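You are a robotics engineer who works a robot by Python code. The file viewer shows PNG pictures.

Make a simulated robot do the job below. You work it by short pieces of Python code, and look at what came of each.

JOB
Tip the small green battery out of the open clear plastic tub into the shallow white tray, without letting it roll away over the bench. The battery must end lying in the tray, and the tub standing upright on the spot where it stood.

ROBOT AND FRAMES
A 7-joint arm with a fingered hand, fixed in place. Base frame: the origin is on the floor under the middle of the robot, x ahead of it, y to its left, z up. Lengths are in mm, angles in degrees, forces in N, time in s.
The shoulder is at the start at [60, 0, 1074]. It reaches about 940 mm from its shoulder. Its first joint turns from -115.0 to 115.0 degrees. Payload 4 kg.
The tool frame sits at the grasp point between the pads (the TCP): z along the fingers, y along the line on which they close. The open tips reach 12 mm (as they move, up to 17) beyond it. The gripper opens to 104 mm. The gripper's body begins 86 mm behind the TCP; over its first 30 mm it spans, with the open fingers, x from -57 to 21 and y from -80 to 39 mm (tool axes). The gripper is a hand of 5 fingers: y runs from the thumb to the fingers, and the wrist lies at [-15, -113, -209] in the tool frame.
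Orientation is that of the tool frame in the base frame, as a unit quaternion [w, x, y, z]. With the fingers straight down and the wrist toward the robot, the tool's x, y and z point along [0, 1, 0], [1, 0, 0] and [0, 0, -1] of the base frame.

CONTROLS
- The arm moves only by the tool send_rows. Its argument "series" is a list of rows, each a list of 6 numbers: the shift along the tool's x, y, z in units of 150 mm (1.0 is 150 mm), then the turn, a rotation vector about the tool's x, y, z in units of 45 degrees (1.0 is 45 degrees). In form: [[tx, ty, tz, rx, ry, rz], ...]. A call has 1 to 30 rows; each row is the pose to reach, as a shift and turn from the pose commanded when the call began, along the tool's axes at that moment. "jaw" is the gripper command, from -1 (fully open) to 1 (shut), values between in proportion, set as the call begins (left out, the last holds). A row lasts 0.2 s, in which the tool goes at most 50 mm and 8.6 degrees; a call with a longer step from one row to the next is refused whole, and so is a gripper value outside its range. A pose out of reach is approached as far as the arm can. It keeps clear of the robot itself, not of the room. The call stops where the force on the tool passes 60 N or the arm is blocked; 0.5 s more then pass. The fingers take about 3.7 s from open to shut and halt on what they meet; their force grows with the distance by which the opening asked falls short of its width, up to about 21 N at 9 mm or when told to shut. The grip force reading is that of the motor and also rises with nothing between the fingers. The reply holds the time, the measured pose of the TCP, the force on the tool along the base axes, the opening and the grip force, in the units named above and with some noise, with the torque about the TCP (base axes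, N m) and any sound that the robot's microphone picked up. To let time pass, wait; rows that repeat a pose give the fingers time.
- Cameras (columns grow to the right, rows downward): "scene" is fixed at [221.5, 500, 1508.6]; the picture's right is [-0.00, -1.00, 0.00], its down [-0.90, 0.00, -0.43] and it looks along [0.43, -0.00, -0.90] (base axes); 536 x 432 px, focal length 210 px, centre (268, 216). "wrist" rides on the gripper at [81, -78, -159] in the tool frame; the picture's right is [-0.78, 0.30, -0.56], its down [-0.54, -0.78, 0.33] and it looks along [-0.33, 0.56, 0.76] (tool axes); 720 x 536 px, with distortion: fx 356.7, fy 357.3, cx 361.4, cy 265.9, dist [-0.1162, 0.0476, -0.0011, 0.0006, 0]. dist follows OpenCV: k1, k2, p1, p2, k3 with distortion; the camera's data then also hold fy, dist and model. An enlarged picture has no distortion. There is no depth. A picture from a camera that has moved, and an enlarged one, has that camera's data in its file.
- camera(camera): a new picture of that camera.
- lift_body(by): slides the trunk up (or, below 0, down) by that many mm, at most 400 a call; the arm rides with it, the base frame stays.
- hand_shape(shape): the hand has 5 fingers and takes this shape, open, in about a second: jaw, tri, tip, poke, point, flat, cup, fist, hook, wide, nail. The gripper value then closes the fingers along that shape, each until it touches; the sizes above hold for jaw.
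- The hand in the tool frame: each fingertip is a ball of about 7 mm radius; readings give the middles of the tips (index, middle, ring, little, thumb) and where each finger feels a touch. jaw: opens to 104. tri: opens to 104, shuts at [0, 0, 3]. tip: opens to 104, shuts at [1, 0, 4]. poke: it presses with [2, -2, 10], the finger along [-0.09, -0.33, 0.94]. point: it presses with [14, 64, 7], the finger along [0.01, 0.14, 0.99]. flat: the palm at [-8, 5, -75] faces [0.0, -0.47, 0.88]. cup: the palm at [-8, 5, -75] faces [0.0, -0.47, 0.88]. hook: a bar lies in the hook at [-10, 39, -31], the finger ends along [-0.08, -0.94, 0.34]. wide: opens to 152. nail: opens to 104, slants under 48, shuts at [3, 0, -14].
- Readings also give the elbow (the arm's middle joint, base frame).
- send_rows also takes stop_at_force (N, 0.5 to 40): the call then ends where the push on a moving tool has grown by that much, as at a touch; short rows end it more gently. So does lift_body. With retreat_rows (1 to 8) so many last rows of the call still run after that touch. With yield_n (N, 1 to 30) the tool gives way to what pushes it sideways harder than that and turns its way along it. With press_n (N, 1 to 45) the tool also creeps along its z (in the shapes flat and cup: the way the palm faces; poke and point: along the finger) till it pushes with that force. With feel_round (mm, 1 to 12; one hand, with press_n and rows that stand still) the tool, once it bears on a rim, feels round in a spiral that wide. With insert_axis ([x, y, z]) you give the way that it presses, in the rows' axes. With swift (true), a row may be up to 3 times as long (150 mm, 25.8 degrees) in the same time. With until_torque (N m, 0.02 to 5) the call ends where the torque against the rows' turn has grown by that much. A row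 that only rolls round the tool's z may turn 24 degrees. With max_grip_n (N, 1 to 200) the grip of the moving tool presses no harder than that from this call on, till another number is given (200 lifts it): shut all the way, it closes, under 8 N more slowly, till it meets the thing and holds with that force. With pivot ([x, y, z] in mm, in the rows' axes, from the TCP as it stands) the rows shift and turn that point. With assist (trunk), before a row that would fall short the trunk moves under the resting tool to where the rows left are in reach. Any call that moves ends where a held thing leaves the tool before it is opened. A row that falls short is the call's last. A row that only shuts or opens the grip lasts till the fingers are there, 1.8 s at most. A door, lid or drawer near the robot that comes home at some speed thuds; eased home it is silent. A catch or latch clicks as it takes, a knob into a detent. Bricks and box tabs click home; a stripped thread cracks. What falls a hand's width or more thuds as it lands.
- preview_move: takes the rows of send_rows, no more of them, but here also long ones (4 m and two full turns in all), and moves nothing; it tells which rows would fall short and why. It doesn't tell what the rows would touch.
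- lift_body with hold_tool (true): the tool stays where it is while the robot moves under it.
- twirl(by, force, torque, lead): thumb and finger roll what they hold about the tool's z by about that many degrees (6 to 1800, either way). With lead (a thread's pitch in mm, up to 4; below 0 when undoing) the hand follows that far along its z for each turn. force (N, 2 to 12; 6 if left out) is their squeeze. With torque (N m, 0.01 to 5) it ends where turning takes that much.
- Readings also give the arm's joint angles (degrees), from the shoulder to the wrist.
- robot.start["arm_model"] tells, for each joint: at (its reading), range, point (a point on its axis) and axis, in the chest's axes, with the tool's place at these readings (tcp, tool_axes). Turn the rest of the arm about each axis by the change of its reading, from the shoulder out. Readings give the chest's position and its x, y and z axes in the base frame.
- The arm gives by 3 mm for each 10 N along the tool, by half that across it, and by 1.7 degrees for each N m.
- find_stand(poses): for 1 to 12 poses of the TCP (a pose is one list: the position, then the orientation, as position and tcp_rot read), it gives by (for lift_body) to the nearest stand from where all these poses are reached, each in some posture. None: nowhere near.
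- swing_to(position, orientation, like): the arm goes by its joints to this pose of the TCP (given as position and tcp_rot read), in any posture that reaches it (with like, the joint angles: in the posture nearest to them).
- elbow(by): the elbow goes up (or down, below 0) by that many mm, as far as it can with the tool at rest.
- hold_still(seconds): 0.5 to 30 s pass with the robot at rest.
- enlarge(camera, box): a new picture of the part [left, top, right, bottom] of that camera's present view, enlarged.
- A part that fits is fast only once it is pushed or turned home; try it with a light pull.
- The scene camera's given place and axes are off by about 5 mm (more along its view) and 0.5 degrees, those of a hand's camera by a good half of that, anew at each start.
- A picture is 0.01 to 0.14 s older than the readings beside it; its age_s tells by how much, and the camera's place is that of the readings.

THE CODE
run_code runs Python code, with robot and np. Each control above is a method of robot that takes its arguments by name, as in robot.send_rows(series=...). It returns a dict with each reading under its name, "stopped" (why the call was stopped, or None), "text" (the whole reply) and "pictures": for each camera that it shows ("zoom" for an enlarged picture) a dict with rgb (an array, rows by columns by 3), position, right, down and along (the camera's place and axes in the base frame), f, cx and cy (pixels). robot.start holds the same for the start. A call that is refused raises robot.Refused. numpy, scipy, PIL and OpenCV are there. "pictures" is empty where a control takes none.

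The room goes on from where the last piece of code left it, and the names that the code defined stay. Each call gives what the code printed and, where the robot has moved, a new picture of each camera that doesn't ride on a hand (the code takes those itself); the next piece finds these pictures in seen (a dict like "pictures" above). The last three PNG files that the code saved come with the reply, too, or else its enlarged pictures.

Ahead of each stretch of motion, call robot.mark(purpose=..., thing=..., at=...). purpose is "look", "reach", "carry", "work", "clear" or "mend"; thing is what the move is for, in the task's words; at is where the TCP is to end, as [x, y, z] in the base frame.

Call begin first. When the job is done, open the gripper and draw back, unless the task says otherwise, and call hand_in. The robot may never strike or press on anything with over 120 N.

Request:
begin()

```text
The code runs in /workdir/runs/start0.
time_s: 0.0
position: [444.1, 289.3, 1045.9]
tcp_rot: [-0.001, 0.707, 0.707, -0.001]
wrist_force: [1.2, 0.2, 0.5]
moment: [0.0, -0.02, 0.04]
finger_gap: 103.6
finger_force: 0.0
shape: jaw
fingertips: [[6.5, 57.9, 3.5], [-11.1, 59.7, 4.0], [-27.9, 59.3, -0.3], [-43.3, 57.0, -18.7], [-0.1, -59.3, 2.6]]
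joint angles: [-18.1, 13.9, 31.5, 105.1, 130.9, -46.6, -102.9]
elbow: [140.1, 25.3, 1411.1]
trunk travel left (down, up): [-654.0, 336.0]
chest position: [0.6, 1.4, 1073.2]
chest axes: [[1.0, 0.0, -0.0009], [0.0, 1.0, -0.0013], [0.0009, 0.0013, 1.0]]
at 0 s; pictures: scene
```

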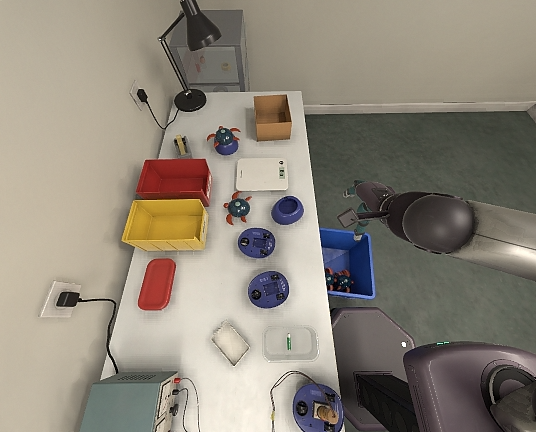

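```python
print(robot.start.keys())
print(robot.start['arm_model'])
p=robot.start['pictures']['scene']
print({k:v for k,v in p.items() if k!='rgb'})
r=robot.enlarge(camera='scene',box=[200,300,340,390])
print(r['text'])
z=r['pictures']['zoom'];print({k:v for k,v in z.items() if k!='rgb'}, z['rgb'].shape)
r2=robot.camera(camera='wrist')
w=r2['pictures']['wrist'];print({k:v for k,v in w.items() if k!='rgb'})
from PIL import Image
Image.fromarray(z['rgb']).save('z1.png')
Image.fromarray(w['rgb']).save('w1.png')
Image.fromarray(p['rgb']).resize((1608,1296),Image.LANCZOS).save('s1.png')
```

```text
dict_keys(['stopped', 'text', 'time_s', 'position', 'tcp_rot', 'wrist_force', 'moment', 'finger_gap', 'finger_force', 'shape', 'fingertips', 'joint angles', 'elbow', 'trunk travel left (down, up)', 'chest position', 'chest axes', 'pictures', 'arm_model'])
{'at': [-18.09, 13.85, 31.53, 105.13, 130.88, -46.61, -102.93], 'range': [[-112.0, 112.0], [-18.0, 155.0], [-147.0, 147.0], [2.0, 152.0], [-164.0, 164.0], [-115.0, 115.0], [-172.0, 172.0]], 'point': [[59.1, -1.3, -99.8], [59.0, -1.4, 0.2], [82.8, 6.2, 102.1], [138.4, 24.1, 340.1], [199.3, 103.5, 289.8], [328.7, 272.3, 182.9], [370.9, 272.4, 127.1]], 'axis': [[0.0009, 0.0013, -1.0], [-0.3104, 0.9506, 0.001], [0.2267, 0.073, 0.9712], [-0.7474, 0.6525, 0.1254], [0.5437, 0.7091, -0.449], [0.7779, -0.2249, 0.5868], [0.6025, 0.0015, -0.7981]], 'slides': [False, False, False, False, False, False, False], 'tcp': [442.3, 287.7, -26.2], 'tool_axes': [[0.0, 1.0, 0.0019], [1.0, 0.0, 0.0008], [0.0008, 0.0019, -1.0]]}
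{'position': array([ 221.5,  500. , 1508.6]), 'right': array([-0.0013, -1.    ,  0.    ]), 'down': array([-0.9037,  0.0012, -0.4281]), 'along': array([ 4.281e-01, -5.000e-04, -9.037e-01]), 'f': 210.0, 'cx': 268.0, 'cy': 216.0, 'age_s': 0.112}
3.83 times; it has an f, cx and cy of its own
{'position': array([ 221.5,  500. , 1508.6]), 'right': array([-0.0013, -1.    ,  0.    ]), 'down': array([-0.9037,  0.0012, -0.4281]), 'along': array([ 4.281e-01, -5.000e-04, -9.037e-01]), 'f': 803.9, 'cx': 260.3, 'cy': -277.9, 'age_s': 0.112} (432, 536, 3)
{'position': array([ 364.5,  371.3, 1204.4]), 'right': array([ 0.2965, -0.7753,  0.5575]), 'down': array([-0.7769, -0.5354, -0.3314]), 'along': array([ 0.5555, -0.3349, -0.7611]), 'f': 356.7, 'cx': 361.4, 'cy': 265.9, 'fy': 357.3, 'dist': array([-0.1162,  0.0476, -0.0011,  0.0006,  0.    ]), 'model': 'radial', 'age_s': 0.018}
at 0 s; pictures: z1.png, w1.png, s1.png
```

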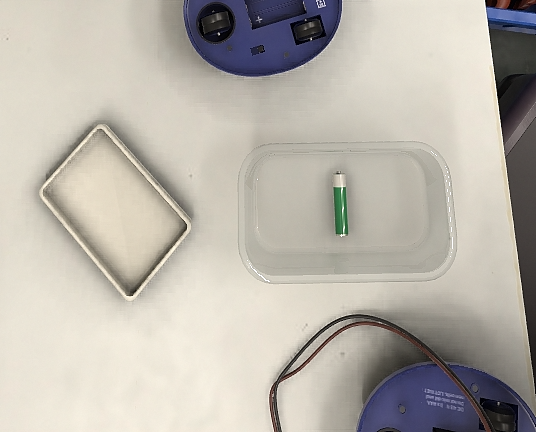

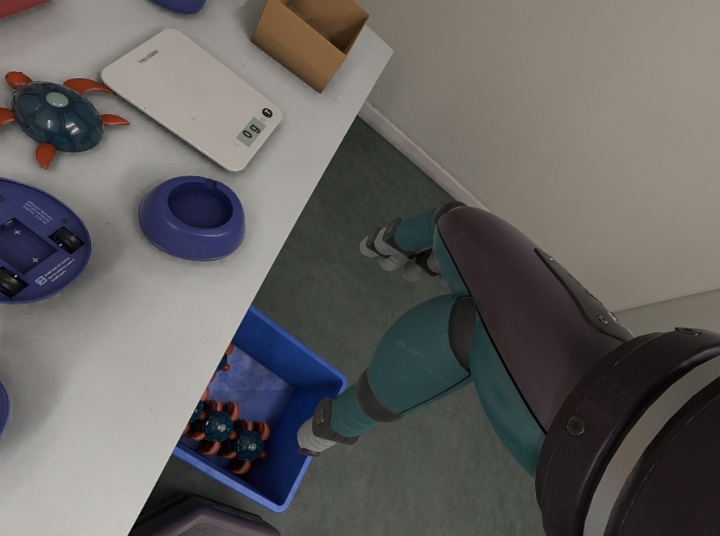

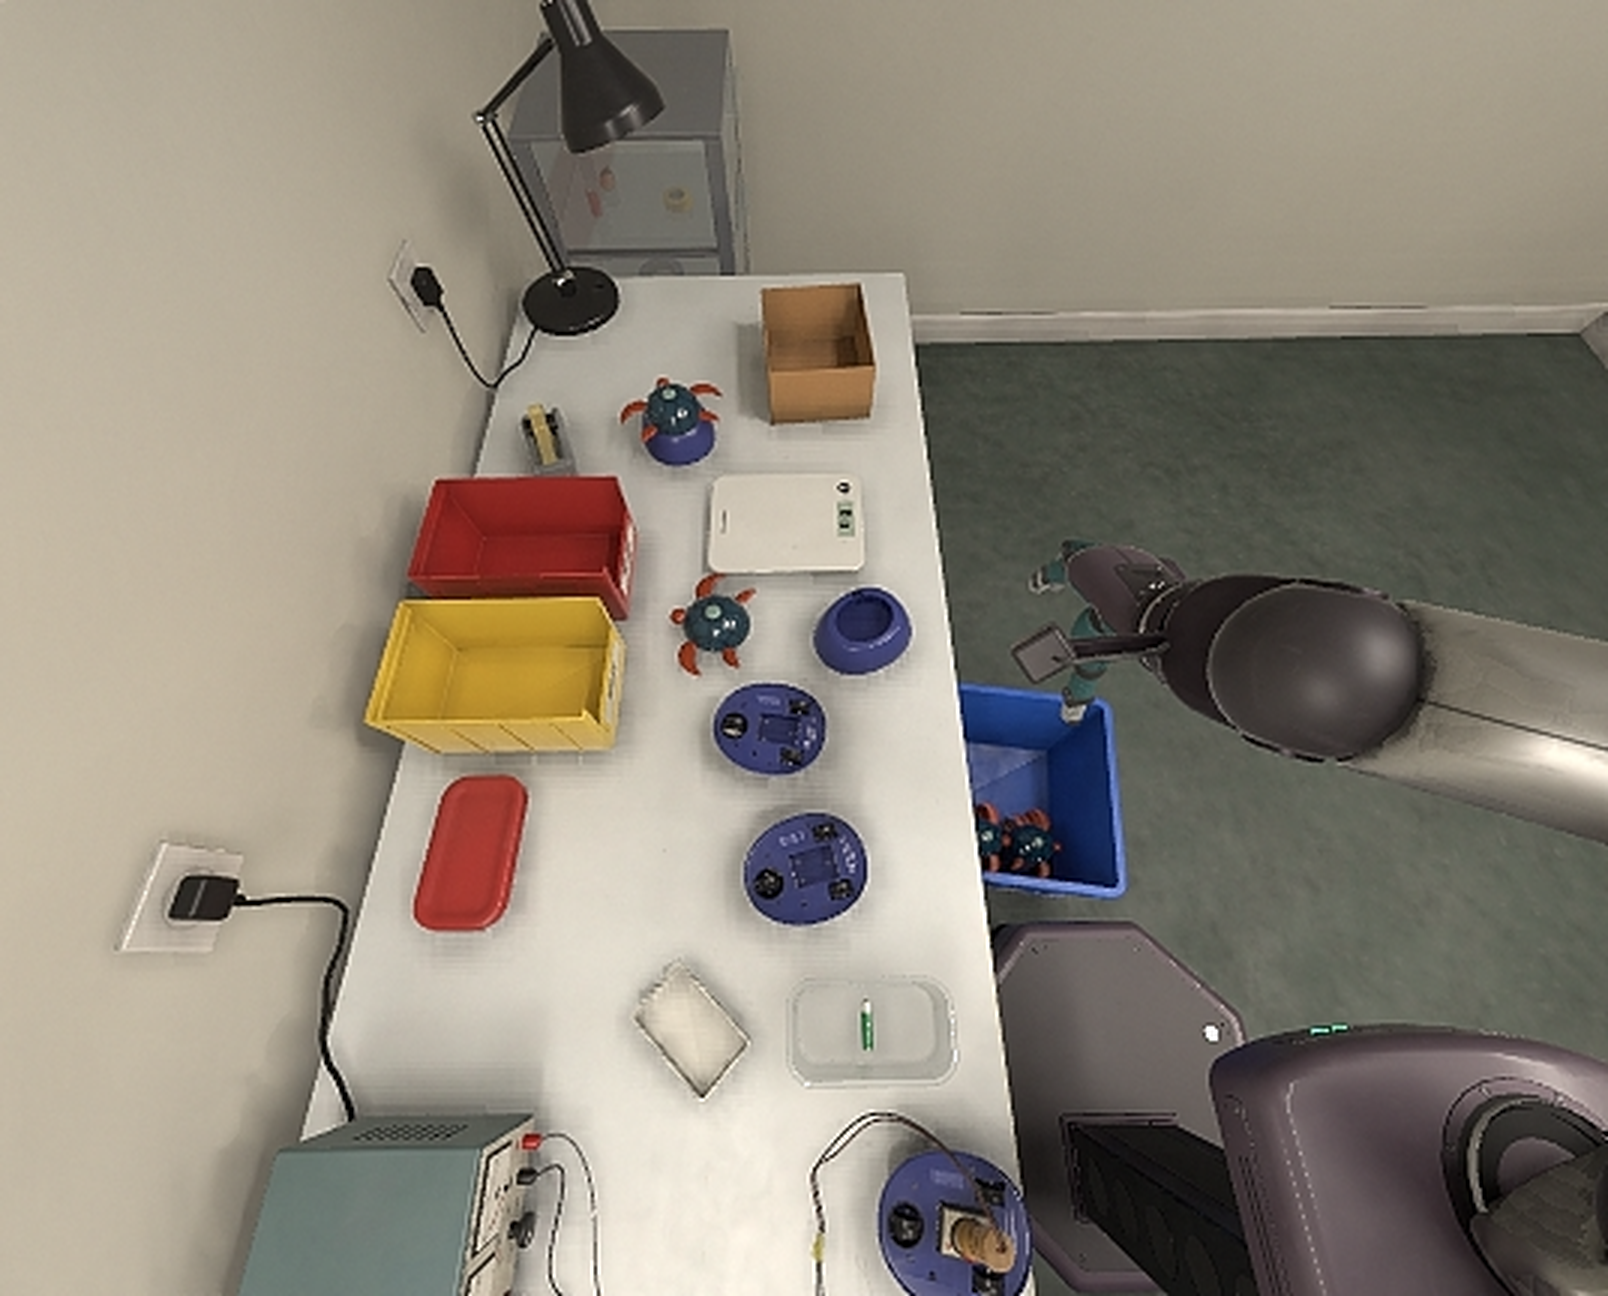

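```python
import cv2
from scipy.spatial.transform import Rotation as Rot, Slerp
np.set_printoptions(precision=2,suppress=True,linewidth=150)
def ray(p,u,v):
    if 'dist' in p and p.get('dist') is not None:
        K=np.array([[p['f'],0,p['cx']],[0,p.get('fy',p['f']),p['cy']],[0,0,1]])
        x,y=cv2.undistortPoints(np.array([[[u,v]]],float),K,np.array(p['dist'],float))[0,0]
    else:
        x=(u-p['cx'])/p['f'];y=(v-p['cy'])/p.get('fy',p['f'])
    d=p['along']+x*p['right']+y*p['down']
    return np.array(p['position'],float),d/np.linalg.norm(d)
def onz(p,u,v,z):
    o,d=ray(p,u,v);return o+d*(z-o[2])/d[2]
def proj(p,P):
    P=np.atleast_2d(P)-p['position']
    c=np.stack([P@p['right'],P@p['down'],P@p['along']],1)
    K=np.array([[p['f'],0,p['cx']],[0,p.get('fy',p['f']),p['cy']],[0,0,1]])
    d=np.array(p['dist'],float) if p.get('dist') is not None else np.zeros(5)
    return cv2.projectPoints(c,np.zeros(3),np.zeros(3),K,d)[0][:,0]
def tri(*obs):
    A=np.zeros((3,3));b=np.zeros(3);rs=[ray(*o) for o in obs]
    for o,d in rs:
        M=np.eye(3)-np.outer(d,d);A+=M;b+=M@o
    X=np.linalg.solve(A,b)
    return X,[round(float(np.linalg.norm(np.cross(X-o,d))),1) for o,d in rs]
def zoom(cam,box,name=None,s=1):
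    z=robot.enlarge(camera=cam,box=box)['pictures']['zoom']
    if name:
        im=Image.fromarray(z['rgb'])
        if s!=1: im=im.resize((im.width*s,im.height*s),Image.BICUBIC)
        im.save(name)
    return z
S0=p;W0=w;Z0=z
za=zoom('scene',[225,145,315,217],'a.png',2)
zb=zoom('wrist',[90,20,330,198],'b.png')
zc=zoom('scene',[245,305,335,377],'c.png',2)
print(za['rgb'].shape,zb['rgb'].shape)
```

```text
(432, 536, 3) (540, 720, 3)
at 0 s; pictures: a.png, b.png, c.png
```

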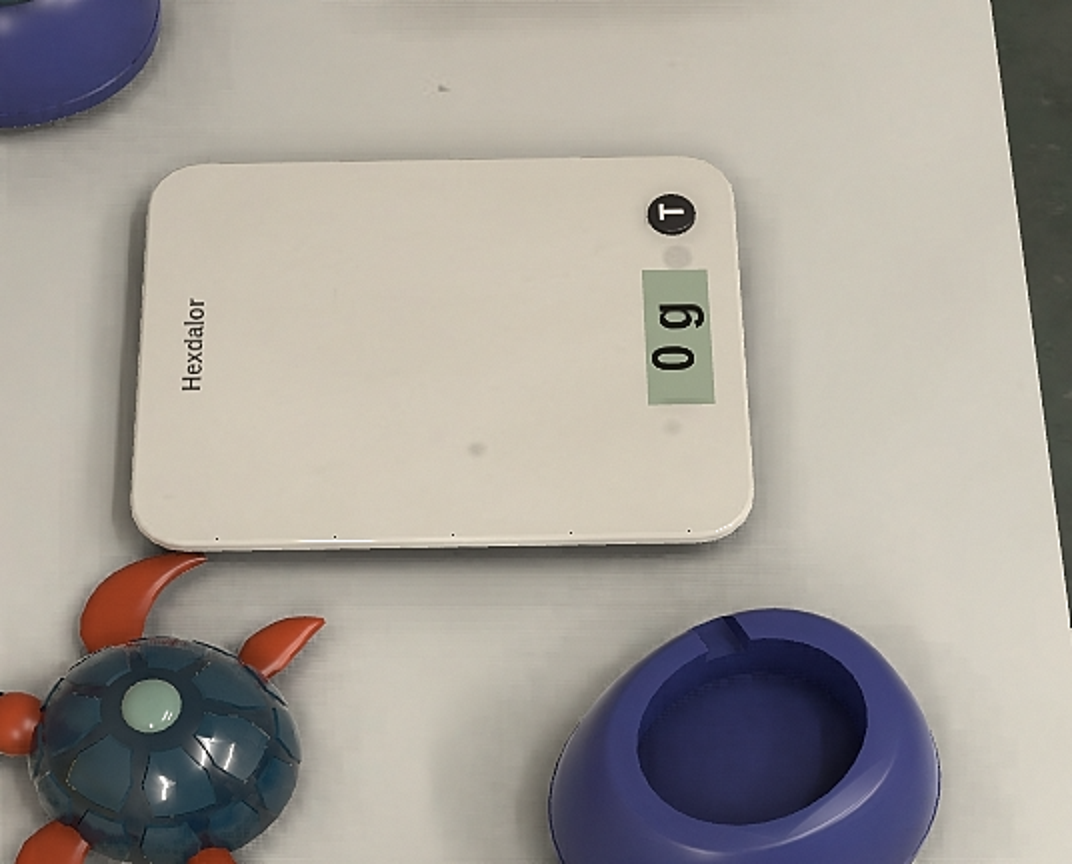

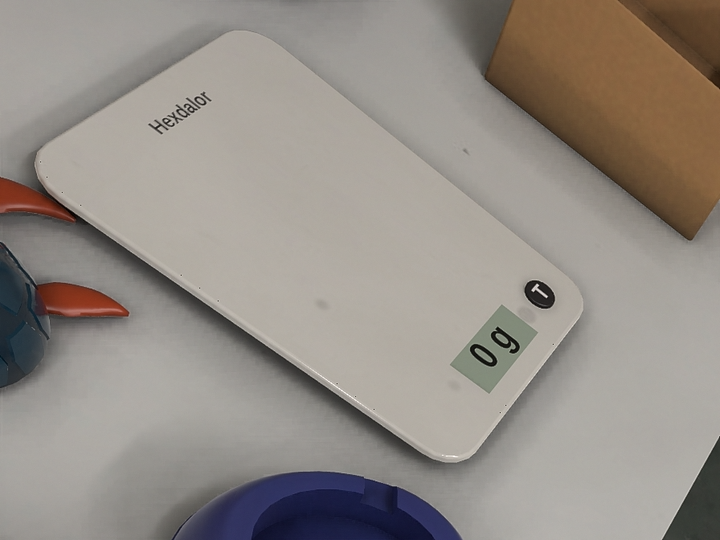

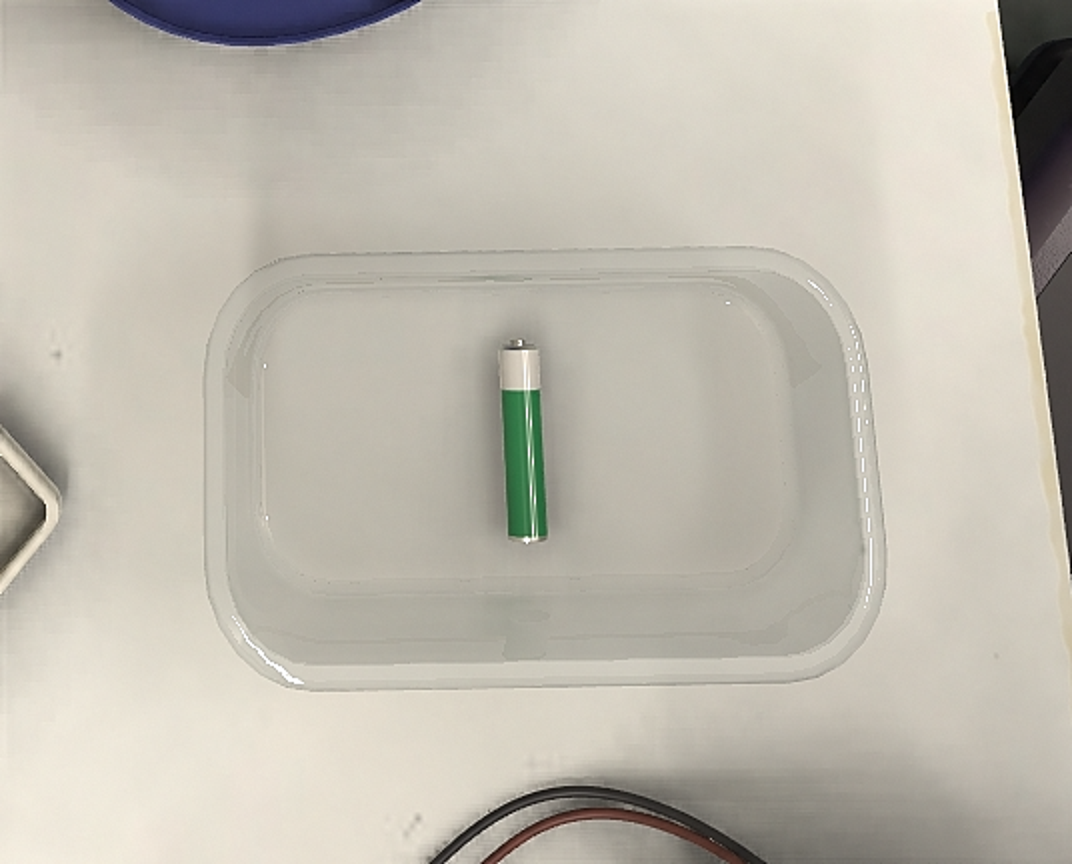

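```python
h=lambda u,v:((u+.5)/2-.5,(v+.5)/2-.5)
for n,a,b in [('speck',(443,89),(465.5,151)),('T',(671.5,214),(540,293.5)),('spot',(476,449),(321.5,304)),('lcd1',(642,270),(502,305)),('lcd2',(707,269),(538,331)),('lcd3',(715,403),(489,393)),('lcd4',(649,405),(450,365)),('fin',(325,620),(130,314))]:
    print(n,tri((za,*h(*a)),(zb,*b)))
print(tri((S0,301.3,90.5),(W0,393.5,51)))
for zz in [820,840,860,880,900]:
    print(zz,'edge scene',onz(za,*h(991,0),zz),onz(za,*h(1071,625),zz),onz(zc,*h(1000,0),zz),'wrist',onz(W0,360,110,zz),onz(W0,250,305,zz),onz(W0,130,532,zz))
```

```text
speck (array([931.69, 526.64, 728.19]), [1.0, 1.0])
T (array([852.02, 438.03, 747.03]), [0.6, 0.6])
spot (array([742.18, 512.53, 750.09]), [0.5, 0.5])
lcd1 (array([827.29, 449.9 , 744.45]), [0.4, 0.4])
lcd2 (array([824.61, 425.58, 748.33]), [0.4, 0.4])
lcd3 (array([763.37, 424.95, 747.88]), [0.0, 0.0])
lcd4 (array([762.72, 449.13, 747.91]), [0.3, 0.3])
fin (array([675.71, 565.89, 741.81]), [0.8, 0.8])
(array([1420.26,  300.67,  707.15]), [1.7, 1.7])
820 edge scene [888.65 325.53 820.  ] [626.44 321.89 820.  ] [250.76 315.83 820.  ] wrist [926.26 313.01 820.  ] [512.61 312.54 820.  ] [289.27 310.98 820.  ]
840 edge scene [869.27 330.6  840.  ] [614.67 327.06 840.  ] [249.91 321.18 840.  ] wrist [897.03 316.04 840.  ] [504.9 315.6 840. ] [293.18 314.11 840.  ]
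860 edge scene [849.89 335.67 860.  ] [602.91 332.23 860.  ] [249.06 326.53 860.  ] wrist [867.8  319.07 860.  ] [497.19 318.66 860.  ] [297.1  317.25 860.  ]
880 edge scene [830.52 340.73 880.  ] [591.15 337.41 880.  ] [248.21 331.88 880.  ] wrist [838.58 322.11 880.  ] [489.49 321.71 880.  ] [301.01 320.39 880.  ]
900 edge scene [811.14 345.8  900.  ] [579.39 342.58 900.  ] [247.36 337.23 900.  ] wrist [809.35 325.14 900.  ] [481.78 324.77 900.  ] [304.93 323.53 900.  ]
at 0 s; pictures: none, as the robot has not moved
```

```python
for zz in [720,730,740]:
    print(zz,'edge scene',onz(za,*h(991,0),zz),onz(za,*h(1071,625),zz),onz(zc,*h(1000,0),zz),'wrist',onz(W0,360,110,zz),onz(W0,250,305,zz),onz(W0,130,532,zz))
print('batt',onz(zc,*h(518,339),738),onz(zc,*h(528,544),738),onz(zc,*h(502,420),738),onz(zc,*h(543,420),738))
for zz in [770,780,790]:
    print('rim',zz,[onz(zc,*h(*q),zz) for q in [(520,249),(545,686),(204,450),(877,450),(320,253),(740,246),(310,690),(790,682)]])
print('floor',[onz(zc,*h(*q),732) for q in [(520,288),(530,578),(262,450),(785,450)]])
zd=zoom('scene',[195,315,267,373],'d.png',2)
ze=zoom('scene',[180,240,380,401],'e.png',2)
zf=zoom('scene',[250,350,352,432],'f.png',2)
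```

```text
720 edge scene [985.53 300.2  720.  ] [685.24 296.02 720.  ] [255.   289.08 720.  ] wrist [1072.4   297.84  720.  ] [551.14 297.26 720.  ] [269.7  295.28 720.  ]
730 edge scene [975.84 302.73 730.  ] [679.36 298.61 730.  ] [254.58 291.76 730.  ] wrist [1057.78  299.36  730.  ] [547.28 298.78 730.  ] [271.66 296.85 730.  ]
740 edge scene [966.15 305.26 740.  ] [673.48 301.19 740.  ] [254.15 294.43 740.  ] wrist [1043.17  300.88  740.  ] [543.43 300.31 740.  ] [273.61 298.42 740.  ]
batt [170.13 434.45 738.  ] [123.19 433.85 738.  ] [151.25 439.53 738.  ] [151.24 428.6  738.  ]
rim 770 [array([192.9 , 435.76, 770.  ]), array([ 97.65, 433.75, 770.  ]), array([147.67, 518.07, 770.  ]), array([147.45, 346.96, 770.  ]), array([192.04, 488.17, 770.  ]), array([193.52, 378.07, 770.  ]), array([ 96.9 , 491.49, 770.  ]), array([ 98.39, 373.48, 770.  ])]
rim 780 [array([193.29, 436.63, 780.  ]), array([ 99.32, 434.64, 780.  ]), array([148.67, 517.82, 780.  ]), array([148.45, 349.04, 780.  ]), array([192.44, 488.33, 780.  ]), array([193.9 , 379.72, 780.  ]), array([ 98.59, 491.61, 780.  ]), array([100.05, 375.19, 780.  ])]
rim 790 [array([193.68, 437.5 , 790.  ]), array([101.  , 435.54, 790.  ]), array([149.67, 517.58, 790.  ]), array([149.46, 351.11, 790.  ]), array([192.84, 488.49, 790.  ]), array([194.28, 381.37, 790.  ]), array([100.28, 491.72, 790.  ]), array([101.72, 376.91, 790.  ])]
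floor [array([181.96, 432.87, 732.  ]), array([114.85, 433.15, 732.  ]), array([143.85, 503.49, 732.  ]), array([143.67, 363.68, 732.  ])]
at 0 s; pictures: d.png, e.png, f.png
```

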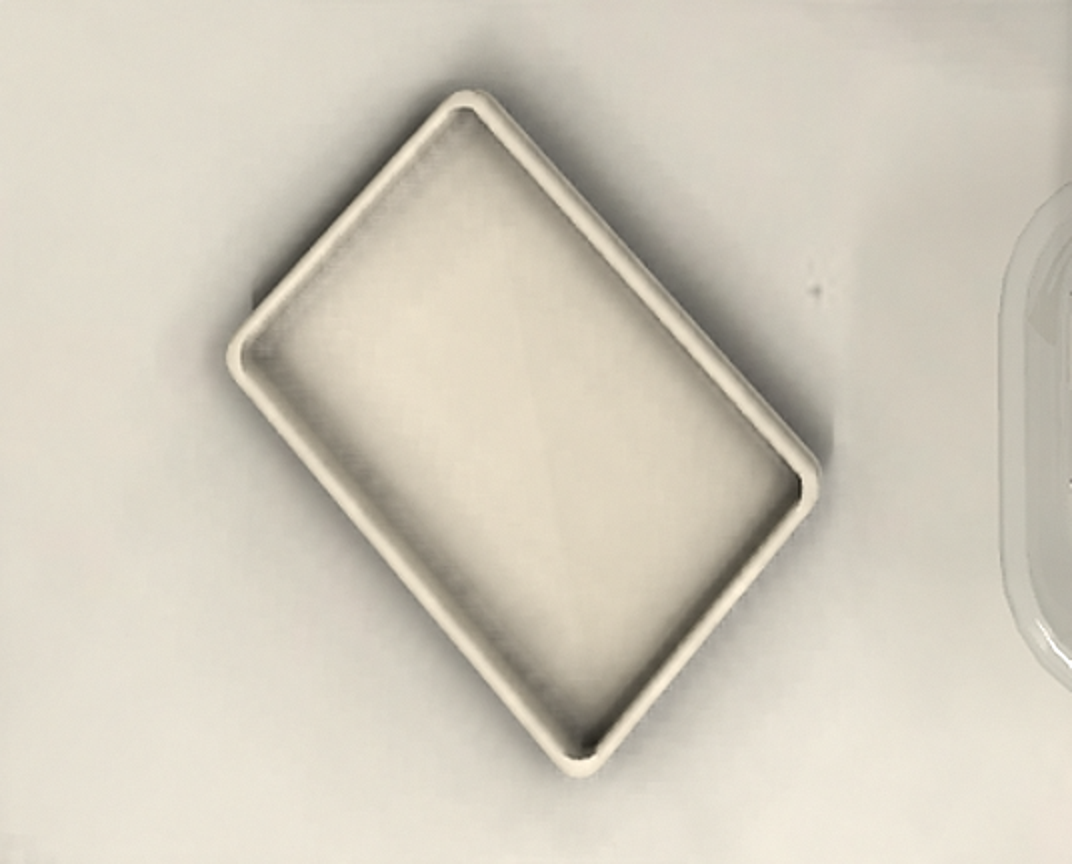

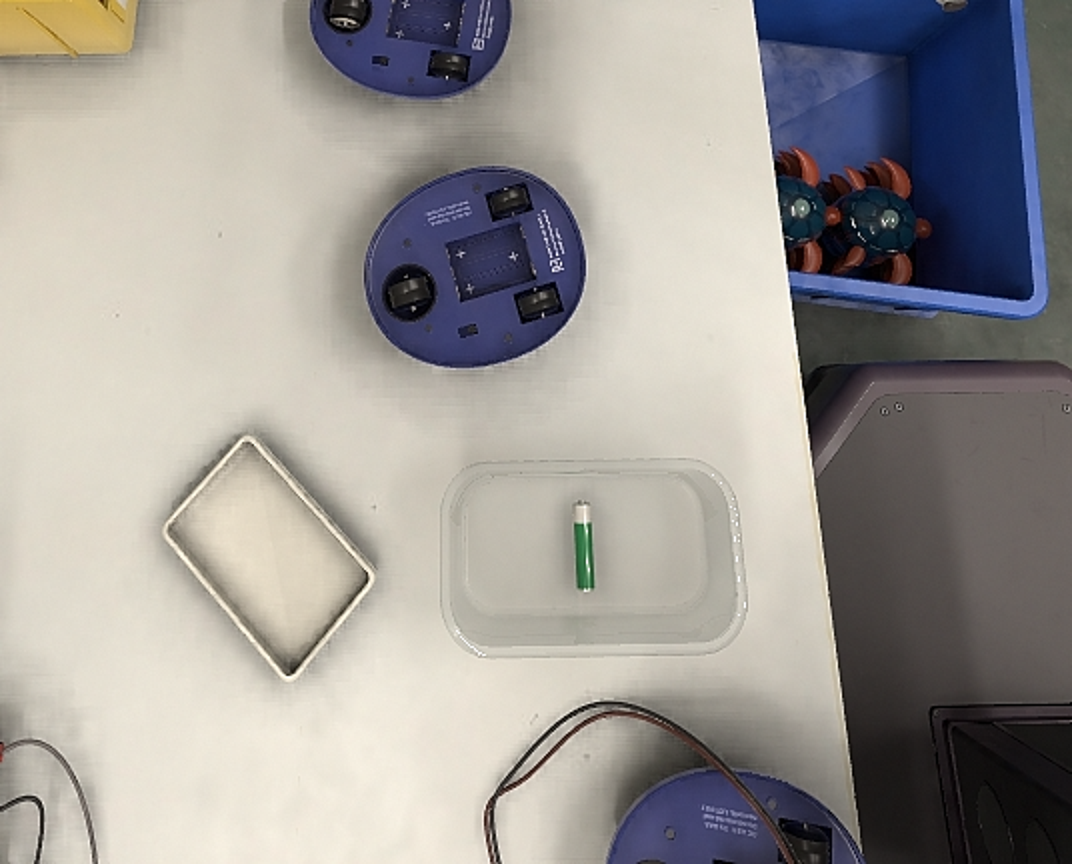

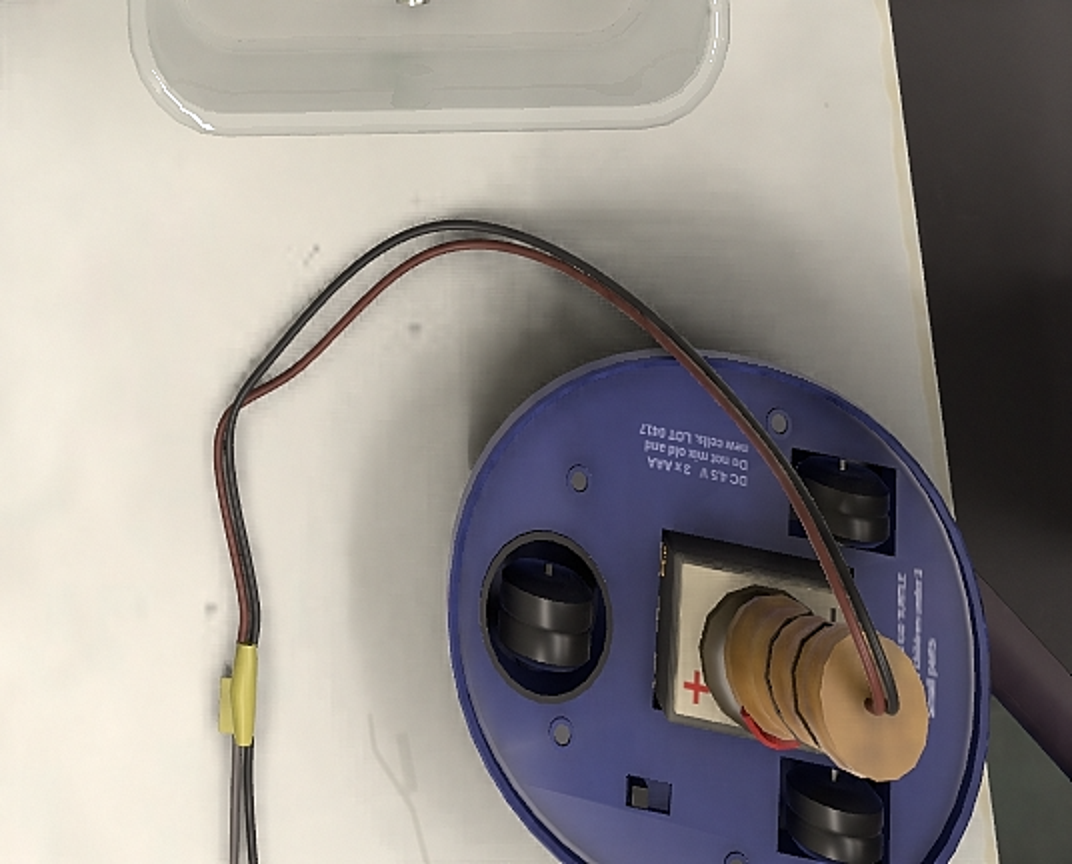

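```python
for zz in [742]:
    T=[onz(zd,*h(*q),zz) for q in [(467,78),(830,487),(580,792),(217,355)]]
    print(T,[np.linalg.norm(T[i]-T[(i+1)%4]) for i in range(4)],np.mean(T,0),np.degrees(np.arctan2(*(T[0]-T[1]+T[3]-T[2])[1::-1])))
for zz in [730,770,790,820,850,880,910,940]:
    print(zz,'base',onz(zf,*h(755,650),zz)[:2],'top',onz(zf,*h(872,700),zz)[:2],'wire',[onz(zf,*h(*q),zz)[:2] for q in [(780,450),(640,305),(460,222),(320,300),(235,410),(243,690)]])
print('toy',[onz(ze,*h(*q),780) for q in [(475,166),(470,367),(365,270),(587,260)]])
print('psu',[onz(S0,*q) for q in [(178,372,730),(161,383,880),(94,384,880)]])
zg=zoom('scene',[325,165,425,246],'g.png',2)
zh=zoom('wrist',[280,180,680,480],'h.png',1)
```

```text
[array([207.73, 636.34, 742.  ]), array([130.97, 553.99, 742.  ]), array([ 78.47, 602.71, 742.  ]), array([155.06, 685.05, 742.  ])] [np.float64(112.57785438382678), np.float64(71.61713337329219), np.float64(112.45632557936032), np.float64(71.7356906935442)] [143.06 619.52 742.  ] 47.041356521175835
730 base [-25.98 347.25] top [-36.34 316.94] wire [array([ 16.88, 335.51]), array([ 49.69, 371.69]), array([ 69.19, 422.05]), array([ 50.96, 463.04]), array([ 25.97, 487.58]), array([-34.06, 486.03])]
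770 base [-13.26 355.1 ] top [-23.09 326.34] wire [array([ 27.39, 343.96]), array([ 58.51, 378.29]), array([ 77.01, 426.05]), array([ 59.72, 464.93]), array([ 36.01, 488.22]), array([-20.93, 486.75])]
790 base [ -6.9  359.02] top [-16.47 331.05] wire [array([ 32.65, 348.19]), array([ 62.93, 381.58]), array([ 80.92, 428.05]), array([ 64.1 , 465.88]), array([ 41.03, 488.53]), array([-14.37, 487.11])]
820 base [  2.63 364.91] top [ -6.53 338.1 ] wire [array([ 40.53, 354.53]), array([ 69.55, 386.53]), array([ 86.79, 431.06]), array([ 70.67, 467.31]), array([ 48.57, 489.01]), array([ -4.52, 487.64])]
850 base [ 12.17 370.79] top [  3.4  345.15] wire [array([ 48.41, 360.87]), array([ 76.17, 391.47]), array([ 92.66, 434.06]), array([ 77.24, 468.73]), array([ 56.1 , 489.49]), array([  5.32, 488.18])]
880 base [ 21.7  376.68] top [ 13.34 352.21] wire [array([ 56.3, 367.2]), array([ 82.79, 396.41]), array([ 98.53, 437.06]), array([ 83.82, 470.16]), array([ 63.64, 489.97]), array([ 15.17, 488.72])]
910 base [ 31.24 382.56] top [ 23.27 359.26] wire [array([ 64.18, 373.54]), array([ 89.41, 401.36]), array([104.4 , 440.07]), array([ 90.39, 471.58]), array([ 71.17, 490.45]), array([ 25.02, 489.26])]
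940 base [ 40.77 388.45] top [ 33.21 366.31] wire [array([ 72.07, 379.88]), array([ 96.03, 406.3 ]), array([110.27, 443.07]), array([ 96.96, 473.01]), array([ 78.7 , 490.93]), array([ 34.87, 489.8 ])]
toy [array([359.48, 498.02, 780.  ]), array([242.14, 501.26, 780.  ]), array([296.73, 565.66, 780.  ]), array([302.39, 429.18, 780.  ])]
psu [array([ 66.85, 773.38, 730.  ]), array([ 75.03, 757.67, 880.  ]), array([ 73.31, 918.18, 880.  ])]
at 0 s; pictures: g.png, h.png
```

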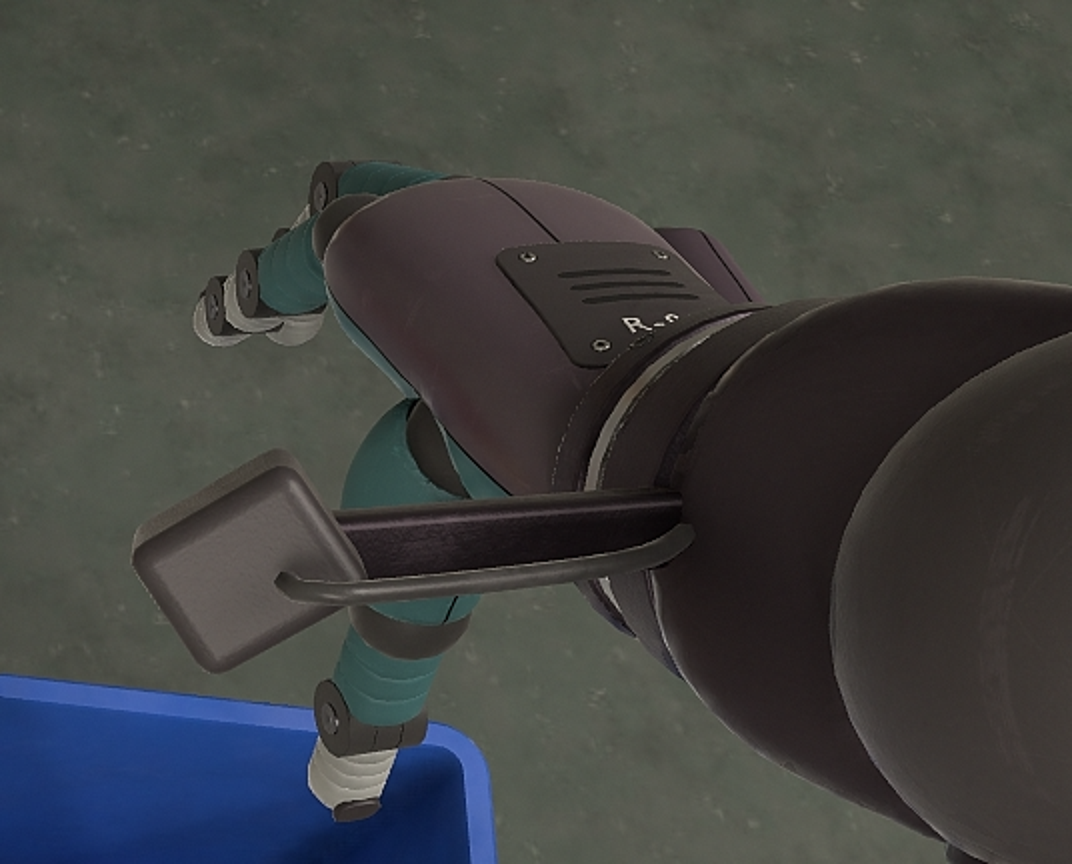

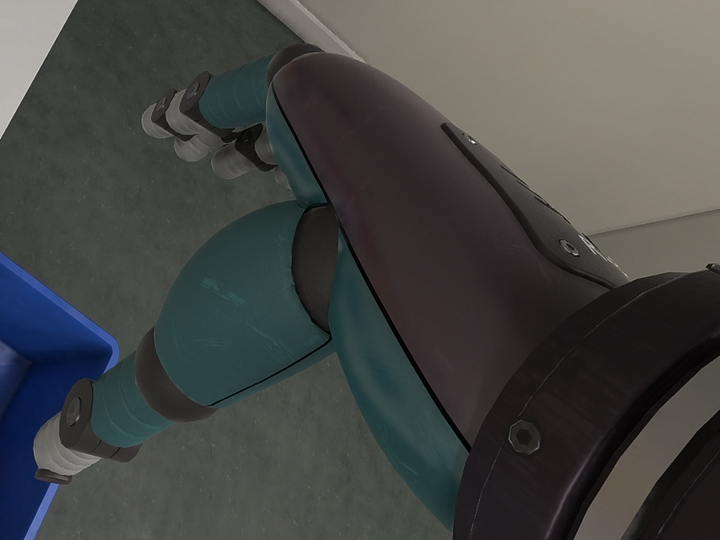

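```python
st=robot.start
def Rq(q): return Rot.from_quat([q[1],q[2],q[3],q[0]])
def qR(R): q=R.as_quat(); return [float(q[3]),float(q[0]),float(q[1]),float(q[2])]
P0=np.array(st['position']);R0=Rq(st['tcp_rot'])
for n,a,b in [('thIP',(330,718),(75,410)),('thMCP',(410,620),(175,378)),('thtip',(345,782),(58,450)),('iDIP',(213,303),(163,104)),('iPIP',(247,279),(194,90)),('itip',(220,320),(157,122))]:
    X,e=tri((zg,*h(*a)),(zh,*b));print(n,R0.inv().apply(X-P0),e)
am=st['arm_model'];q0=np.array(am['at']);rng=np.array(am['range']);pts=np.array(am['point']);axs=np.array(am['axis'])
axs/=np.linalg.norm(axs,axis=1)[:,None]
CH=np.array(st['chest position'])
def fk(q,ch=CH):
    R=np.eye(3);t=np.zeros(3);J=[]
    for i in range(7):
        J.append(R@pts[i]+t+ch)
        Ri=Rot.from_rotvec(axs[i]*np.radians(q[i]-q0[i])).as_matrix()
        t=t+R@(pts[i]-Ri@pts[i]);R=R@Ri
    return R@np.array(am['tcp'])+t+ch,Rot.from_matrix(R@np.array(am['tool_axes']).T),np.array(J)
from scipy.optimize import least_squares
def ik(P,R,qi):
    def f(q):
        p,r,_=fk(q);return np.r_[p-P,200*(r*R.inv()).as_rotvec(),0.02*(q-qi)]
    s=least_squares(f,np.clip(qi,rng[:,0]+1,rng[:,1]-1),bounds=(rng[:,0],rng[:,1]))
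    return s.x,np.linalg.norm(s.fun[:6])
RD=Rot.from_matrix(np.array([[0,1,0],[1,0,0],[0,0,-1]]).T)
Rx=lambda a:Rot.from_euler('x',a,degrees=True);Rz=lambda a:Rot.from_euler('z',a,degrees=True)
RG=Rx(-25)*RD;PG=np.array([147,470,765.])
q=q0.copy()
def interp(Pa,Ra,Pb,Rb,n,ease=False):
    s=np.arange(1,n+1)/n
    if ease: s=0.5*s+0.5*(s*s*(3-2*s))
    sl=Slerp([0,1],Rot.concatenate([Ra,Rb]))
    return [(Pa+(Pb-Pa)*k,sl(k)) for k in s]
path=interp(P0,R0,PG,RG,6)
lip0=np.array([147,349,783.])
for th,yaw,L in [(0,0,[147,349,830]),(20,15,[147,470,815]),(45,35,[140,590,790]),(70,47,[135,628,760]),(90,47,[135,628,748]),(110,47,[135,628,748])]:
    Q=Rz(yaw)*Rx(th);path.append((np.array(L)+Q.apply(PG-lip0),Q*RG))
for P,R in path:
    q,e=ik(P,R,q);J=fk(q)[2];print(P,q.round(0),round(e,1),'elb',J[3].round(0),'wr',J[5].round(0))
def rows_from(Pc,Rc,poses):
    return [[float(v) for v in np.r_[Rc.inv().apply(P-Pc)/150,np.degrees((Rc.inv()*R).as_rotvec())/45]] for P,R in poses]
print(robot.preview_move(series=rows_from(P0,R0,path))['text'])
```

```text
thIP [ 10.98 -51.6  -14.17] [0.2, 0.2]
thMCP [  3.23 -41.3  -41.85] [0.6, 0.6]
thtip [  1.07 -58.52   7.24] [0.4, 0.4]
iDIP [10.45 64.13  5.23] [0.5, 0.5]
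iPIP [ 13.01  54.28 -21.13] [0.4, 0.4]
itip [ 1.83 70.37 23.55] [0.4, 0.4]
[394.58 319.42 999.08] [-29.  19.  31. 108. 122. -53. -88.] 0.0 elb [ 161.   55. 1404.] wr [ 282.  320. 1209.]
[345.07 349.53 952.27] [-40.  27.  31. 108. 117. -60. -77.] 0.0 elb [ 182.  101. 1385.] wr [ 232.  365. 1162.]
[295.55 379.65 905.45] [-50.  36.  30. 104. 115. -67. -68.] 0.0 elb [ 193.  158. 1356.] wr [ 182.  410. 1113.]
[246.03 409.77 858.63] [-59.  47.  29.  98. 116. -73. -64.] 0.0 elb [ 190.  218. 1314.] wr [ 133.  455. 1063.]
[196.52 439.88 811.82] [-68.  57.  29.  88. 117. -79. -62.] 0.0 elb [ 171.  272. 1263.] wr [  83.  500. 1013.]
[147. 470. 765.] [-76.  68.  29.  75. 118. -85. -63.] 0.0 elb [ 141.  315. 1202.] wr [ 34. 545. 961.]
[147. 470. 812.] [-75.  63.  30.  77. 120. -88. -65.] 0.0 elb [ 143.  300. 1233.] wr [  34.  545. 1008.]
[115.98 585.78 839.47] [-77.  60.  31.  73. 109. -72. -65.] 0.0 elb [ 126.  297. 1247.] wr [   6.  560. 1049.]
[ 83.62 670.51 862.83] [-71.  57.  34.  80.  89. -41. -55.] 0.0 elb [ 154.  279. 1263.] wr [  40.  535. 1054.]
[ 92.36 667.76 867.55] [-42.  74.  61.  92.  38. -31. -33.] 0.0 elb [ 309.  225. 1170.] wr [ 131.  477. 1005.]
[121.84 640.28 869.  ] [-24.  99.  76.  98.   9. -26. -29.] 0.0 elb [ 376.  138. 1017.] wr [188. 424. 944.]
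[152.9  611.31 867.86] [-11. 126.  86.  96.  -5.  -9. -35.] 0.0 elb [336.  52. 866.] wr [229. 385. 871.]
every row is in reach
fingertips at the last pose, as now bent (base frame): [[190.0, 656.0, 873.0], [191.0, 657.0, 856.0], [195.0, 653.0, 840.0], [208.0, 638.0, 827.0], [111.0, 570.0, 867.0]]
at 0 s; pictures: scene
```

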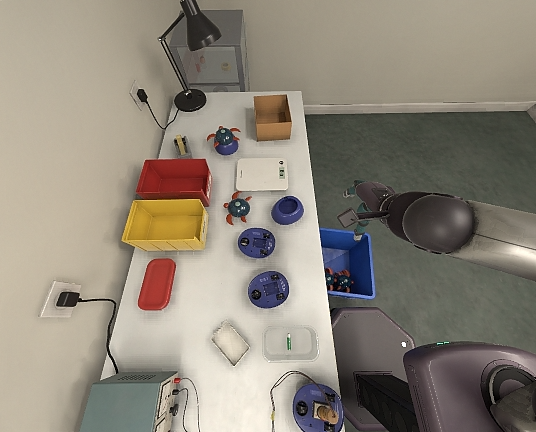

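```python
Ry=lambda a:Rot.from_euler('y',a,degrees=True)
camT=R0.inv().apply(W0['position']-P0);camR=R0.inv().apply(np.array([W0['right'],W0['down'],W0['along']]))
def wcam(P,R):
    c={k:W0[k] for k in ['f','fy','cx','cy','dist']};c['position']=P+R.apply(camT);c['right'],c['down'],c['along']=R.apply(camR);return c
def rrect(a,b,r,n=8):
    o=[]
    for i,(sx,sy) in enumerate([(1,1),(-1,1),(-1,-1),(1,-1)]):
        for t in np.linspace(0,90,n)+90*i: o.append([sx*(a-r)+r*np.cos(np.radians(t)),sy*(b-r)+r*np.sin(np.radians(t)),0])
    return np.array(o)
def draw(im,c,P,col,closed=True,s=1):
    uv=(proj(c,np.array(P,float))+.5)*s-.5
    cv2.polylines(im,[np.round(uv*16).astype(np.int32)],closed,col,1,cv2.LINE_AA,4)
RG=Ry(9)*Rx(-25)*RD;print(RG.as_matrix().T)
PG=np.array([188,465,768.])
sl=Slerp([0,1],Rot.concatenate([R0,RG]))
ims=[]
for P,R in [(np.array([235,490,940.]),sl(.45)),(np.array([215,510,900.]),sl(.7)),(PG-RG.apply([0,0,60]),RG),(PG,RG)]:
    im=W0['rgb'].copy();c=wcam(P,R)
    draw(im,c,rrect(47,84,28)+[147,433,783],(255,255,0));draw(im,c,rrect(34,70,18)+[147,433,732],(255,255,0));draw(im,c,T,(255,0,0))
    draw(im,c,[(10,350,870),(64,373,910),(85,398,890),(92,434,850),(66,466,800),(30,488,750)],(0,255,0),False)
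    draw(im,c,rrect(59,68,58)+[301,498,775],(0,255,255))
    for u in proj(W0,P0+R0.apply(st['fingertips'])): cv2.circle(im,tuple(int(k) for k in u),3,(255,0,255),-1)
    ims.append(im)
Image.fromarray(np.vstack([np.hstack(ims[:2]),np.hstack(ims[2:])])).save('v.png')
```

```text
[[-0.07  0.91 -0.42]
 [ 0.99  0.   -0.16]
 [-0.14 -0.42 -0.9 ]]
at 0 s; pictures: v.png
```

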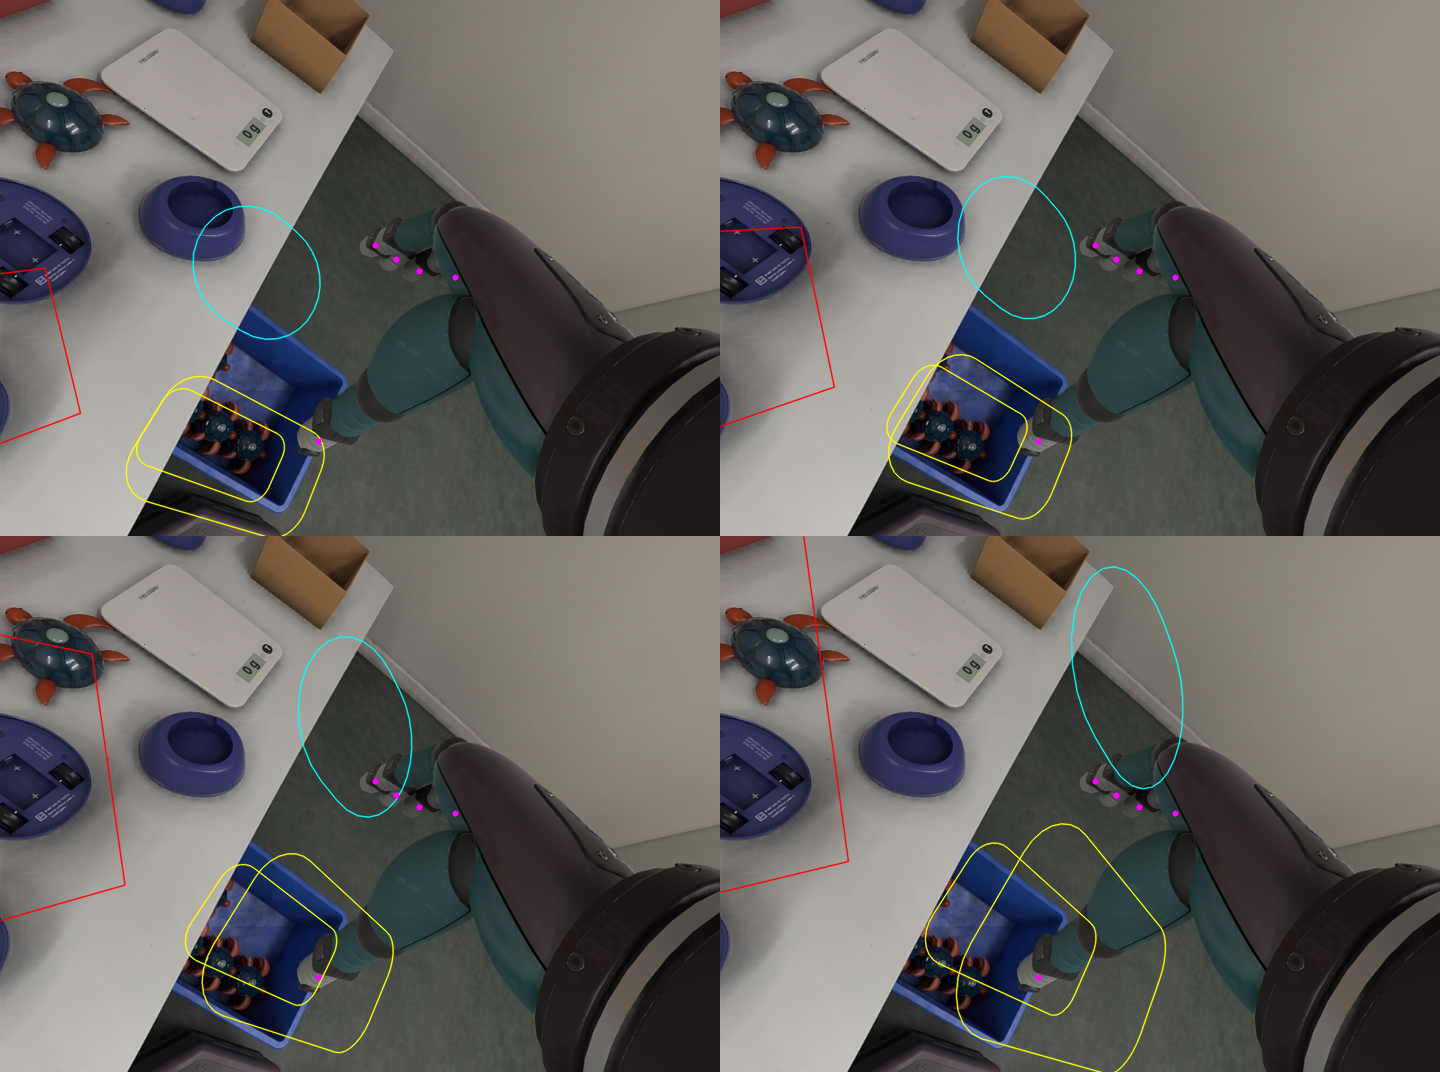

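```python
Pc,Rc=P0.copy(),RD
log=[]
def go(poses,**kw):
    global Pc,Rc,last
    r=robot.send_rows(series=rows_from(Pc,Rc,poses),**kw)
    last=r;log.append(r)
    if r['stopped']: Pc,Rc=np.array(r['position']),Rq(r['tcp_rot'])
    else: Pc,Rc=np.array(poses[-1][0],float),poses[-1][1]
    print(r['text']);print('err',np.array(r['position'])-Pc,np.degrees((Rq(r['tcp_rot'])*Rc.inv()).as_rotvec()))
    return r
robot.mark(purpose='reach',thing='clear plastic tub',at=[188,465,768])
r=go(interp(Pc,Rc,np.array([232,495,935.]),sl(.5),13,True),jaw=0.1)
W1=robot.camera(camera='wrist')['pictures']['wrist'];Image.fromarray(W1['rgb']).resize((1440,1072),Image.BICUBIC).save('w.png')
z1a=zoom('wrist',[110,356,350,535],'a.png',2)
z1b=zoom('wrist',[0,250,240,429],'b.png',2)
```

```text
time_s: 3.8
position: [231.2, 496.7, 935.5]
tcp_rot: [0.05, 0.695, 0.71, -0.106]
wrist_force: [-0.7, 0.2, 0.6]
moment: [0.03, 0.0, 0.02]
finger_gap: 46.3
finger_force: 0.1
shape: jaw
fingertips: [[6.3, 30.5, 4.2], [-10.6, 30.4, 4.4], [-26.4, 31.1, 0.2], [-41.6, 32.5, -12.1], [-0.1, -30.7, 2.1]]
joint angles: [-60.2, 46.0, 34.8, 80.3, 121.7, -80.8, -75.6]
elbow: [184.8, 218.2, 1317.5]
joints allow a turn about the tool's z of: [60.0, -90.0]
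trunk travel left (down, up): [-654.0, 336.0]
chest position: [0.5, 2.2, 1073.3]
chest axes: [[1.0, 0.0, -0.0006], [0.0, 1.0, -0.0024], [0.0006, 0.0024, 1.0]]
err [-0.8  1.7  0.5] [-0.18  0.06  0.24]
at 4 s; pictures: scene, w.png, a.png, b.png
```

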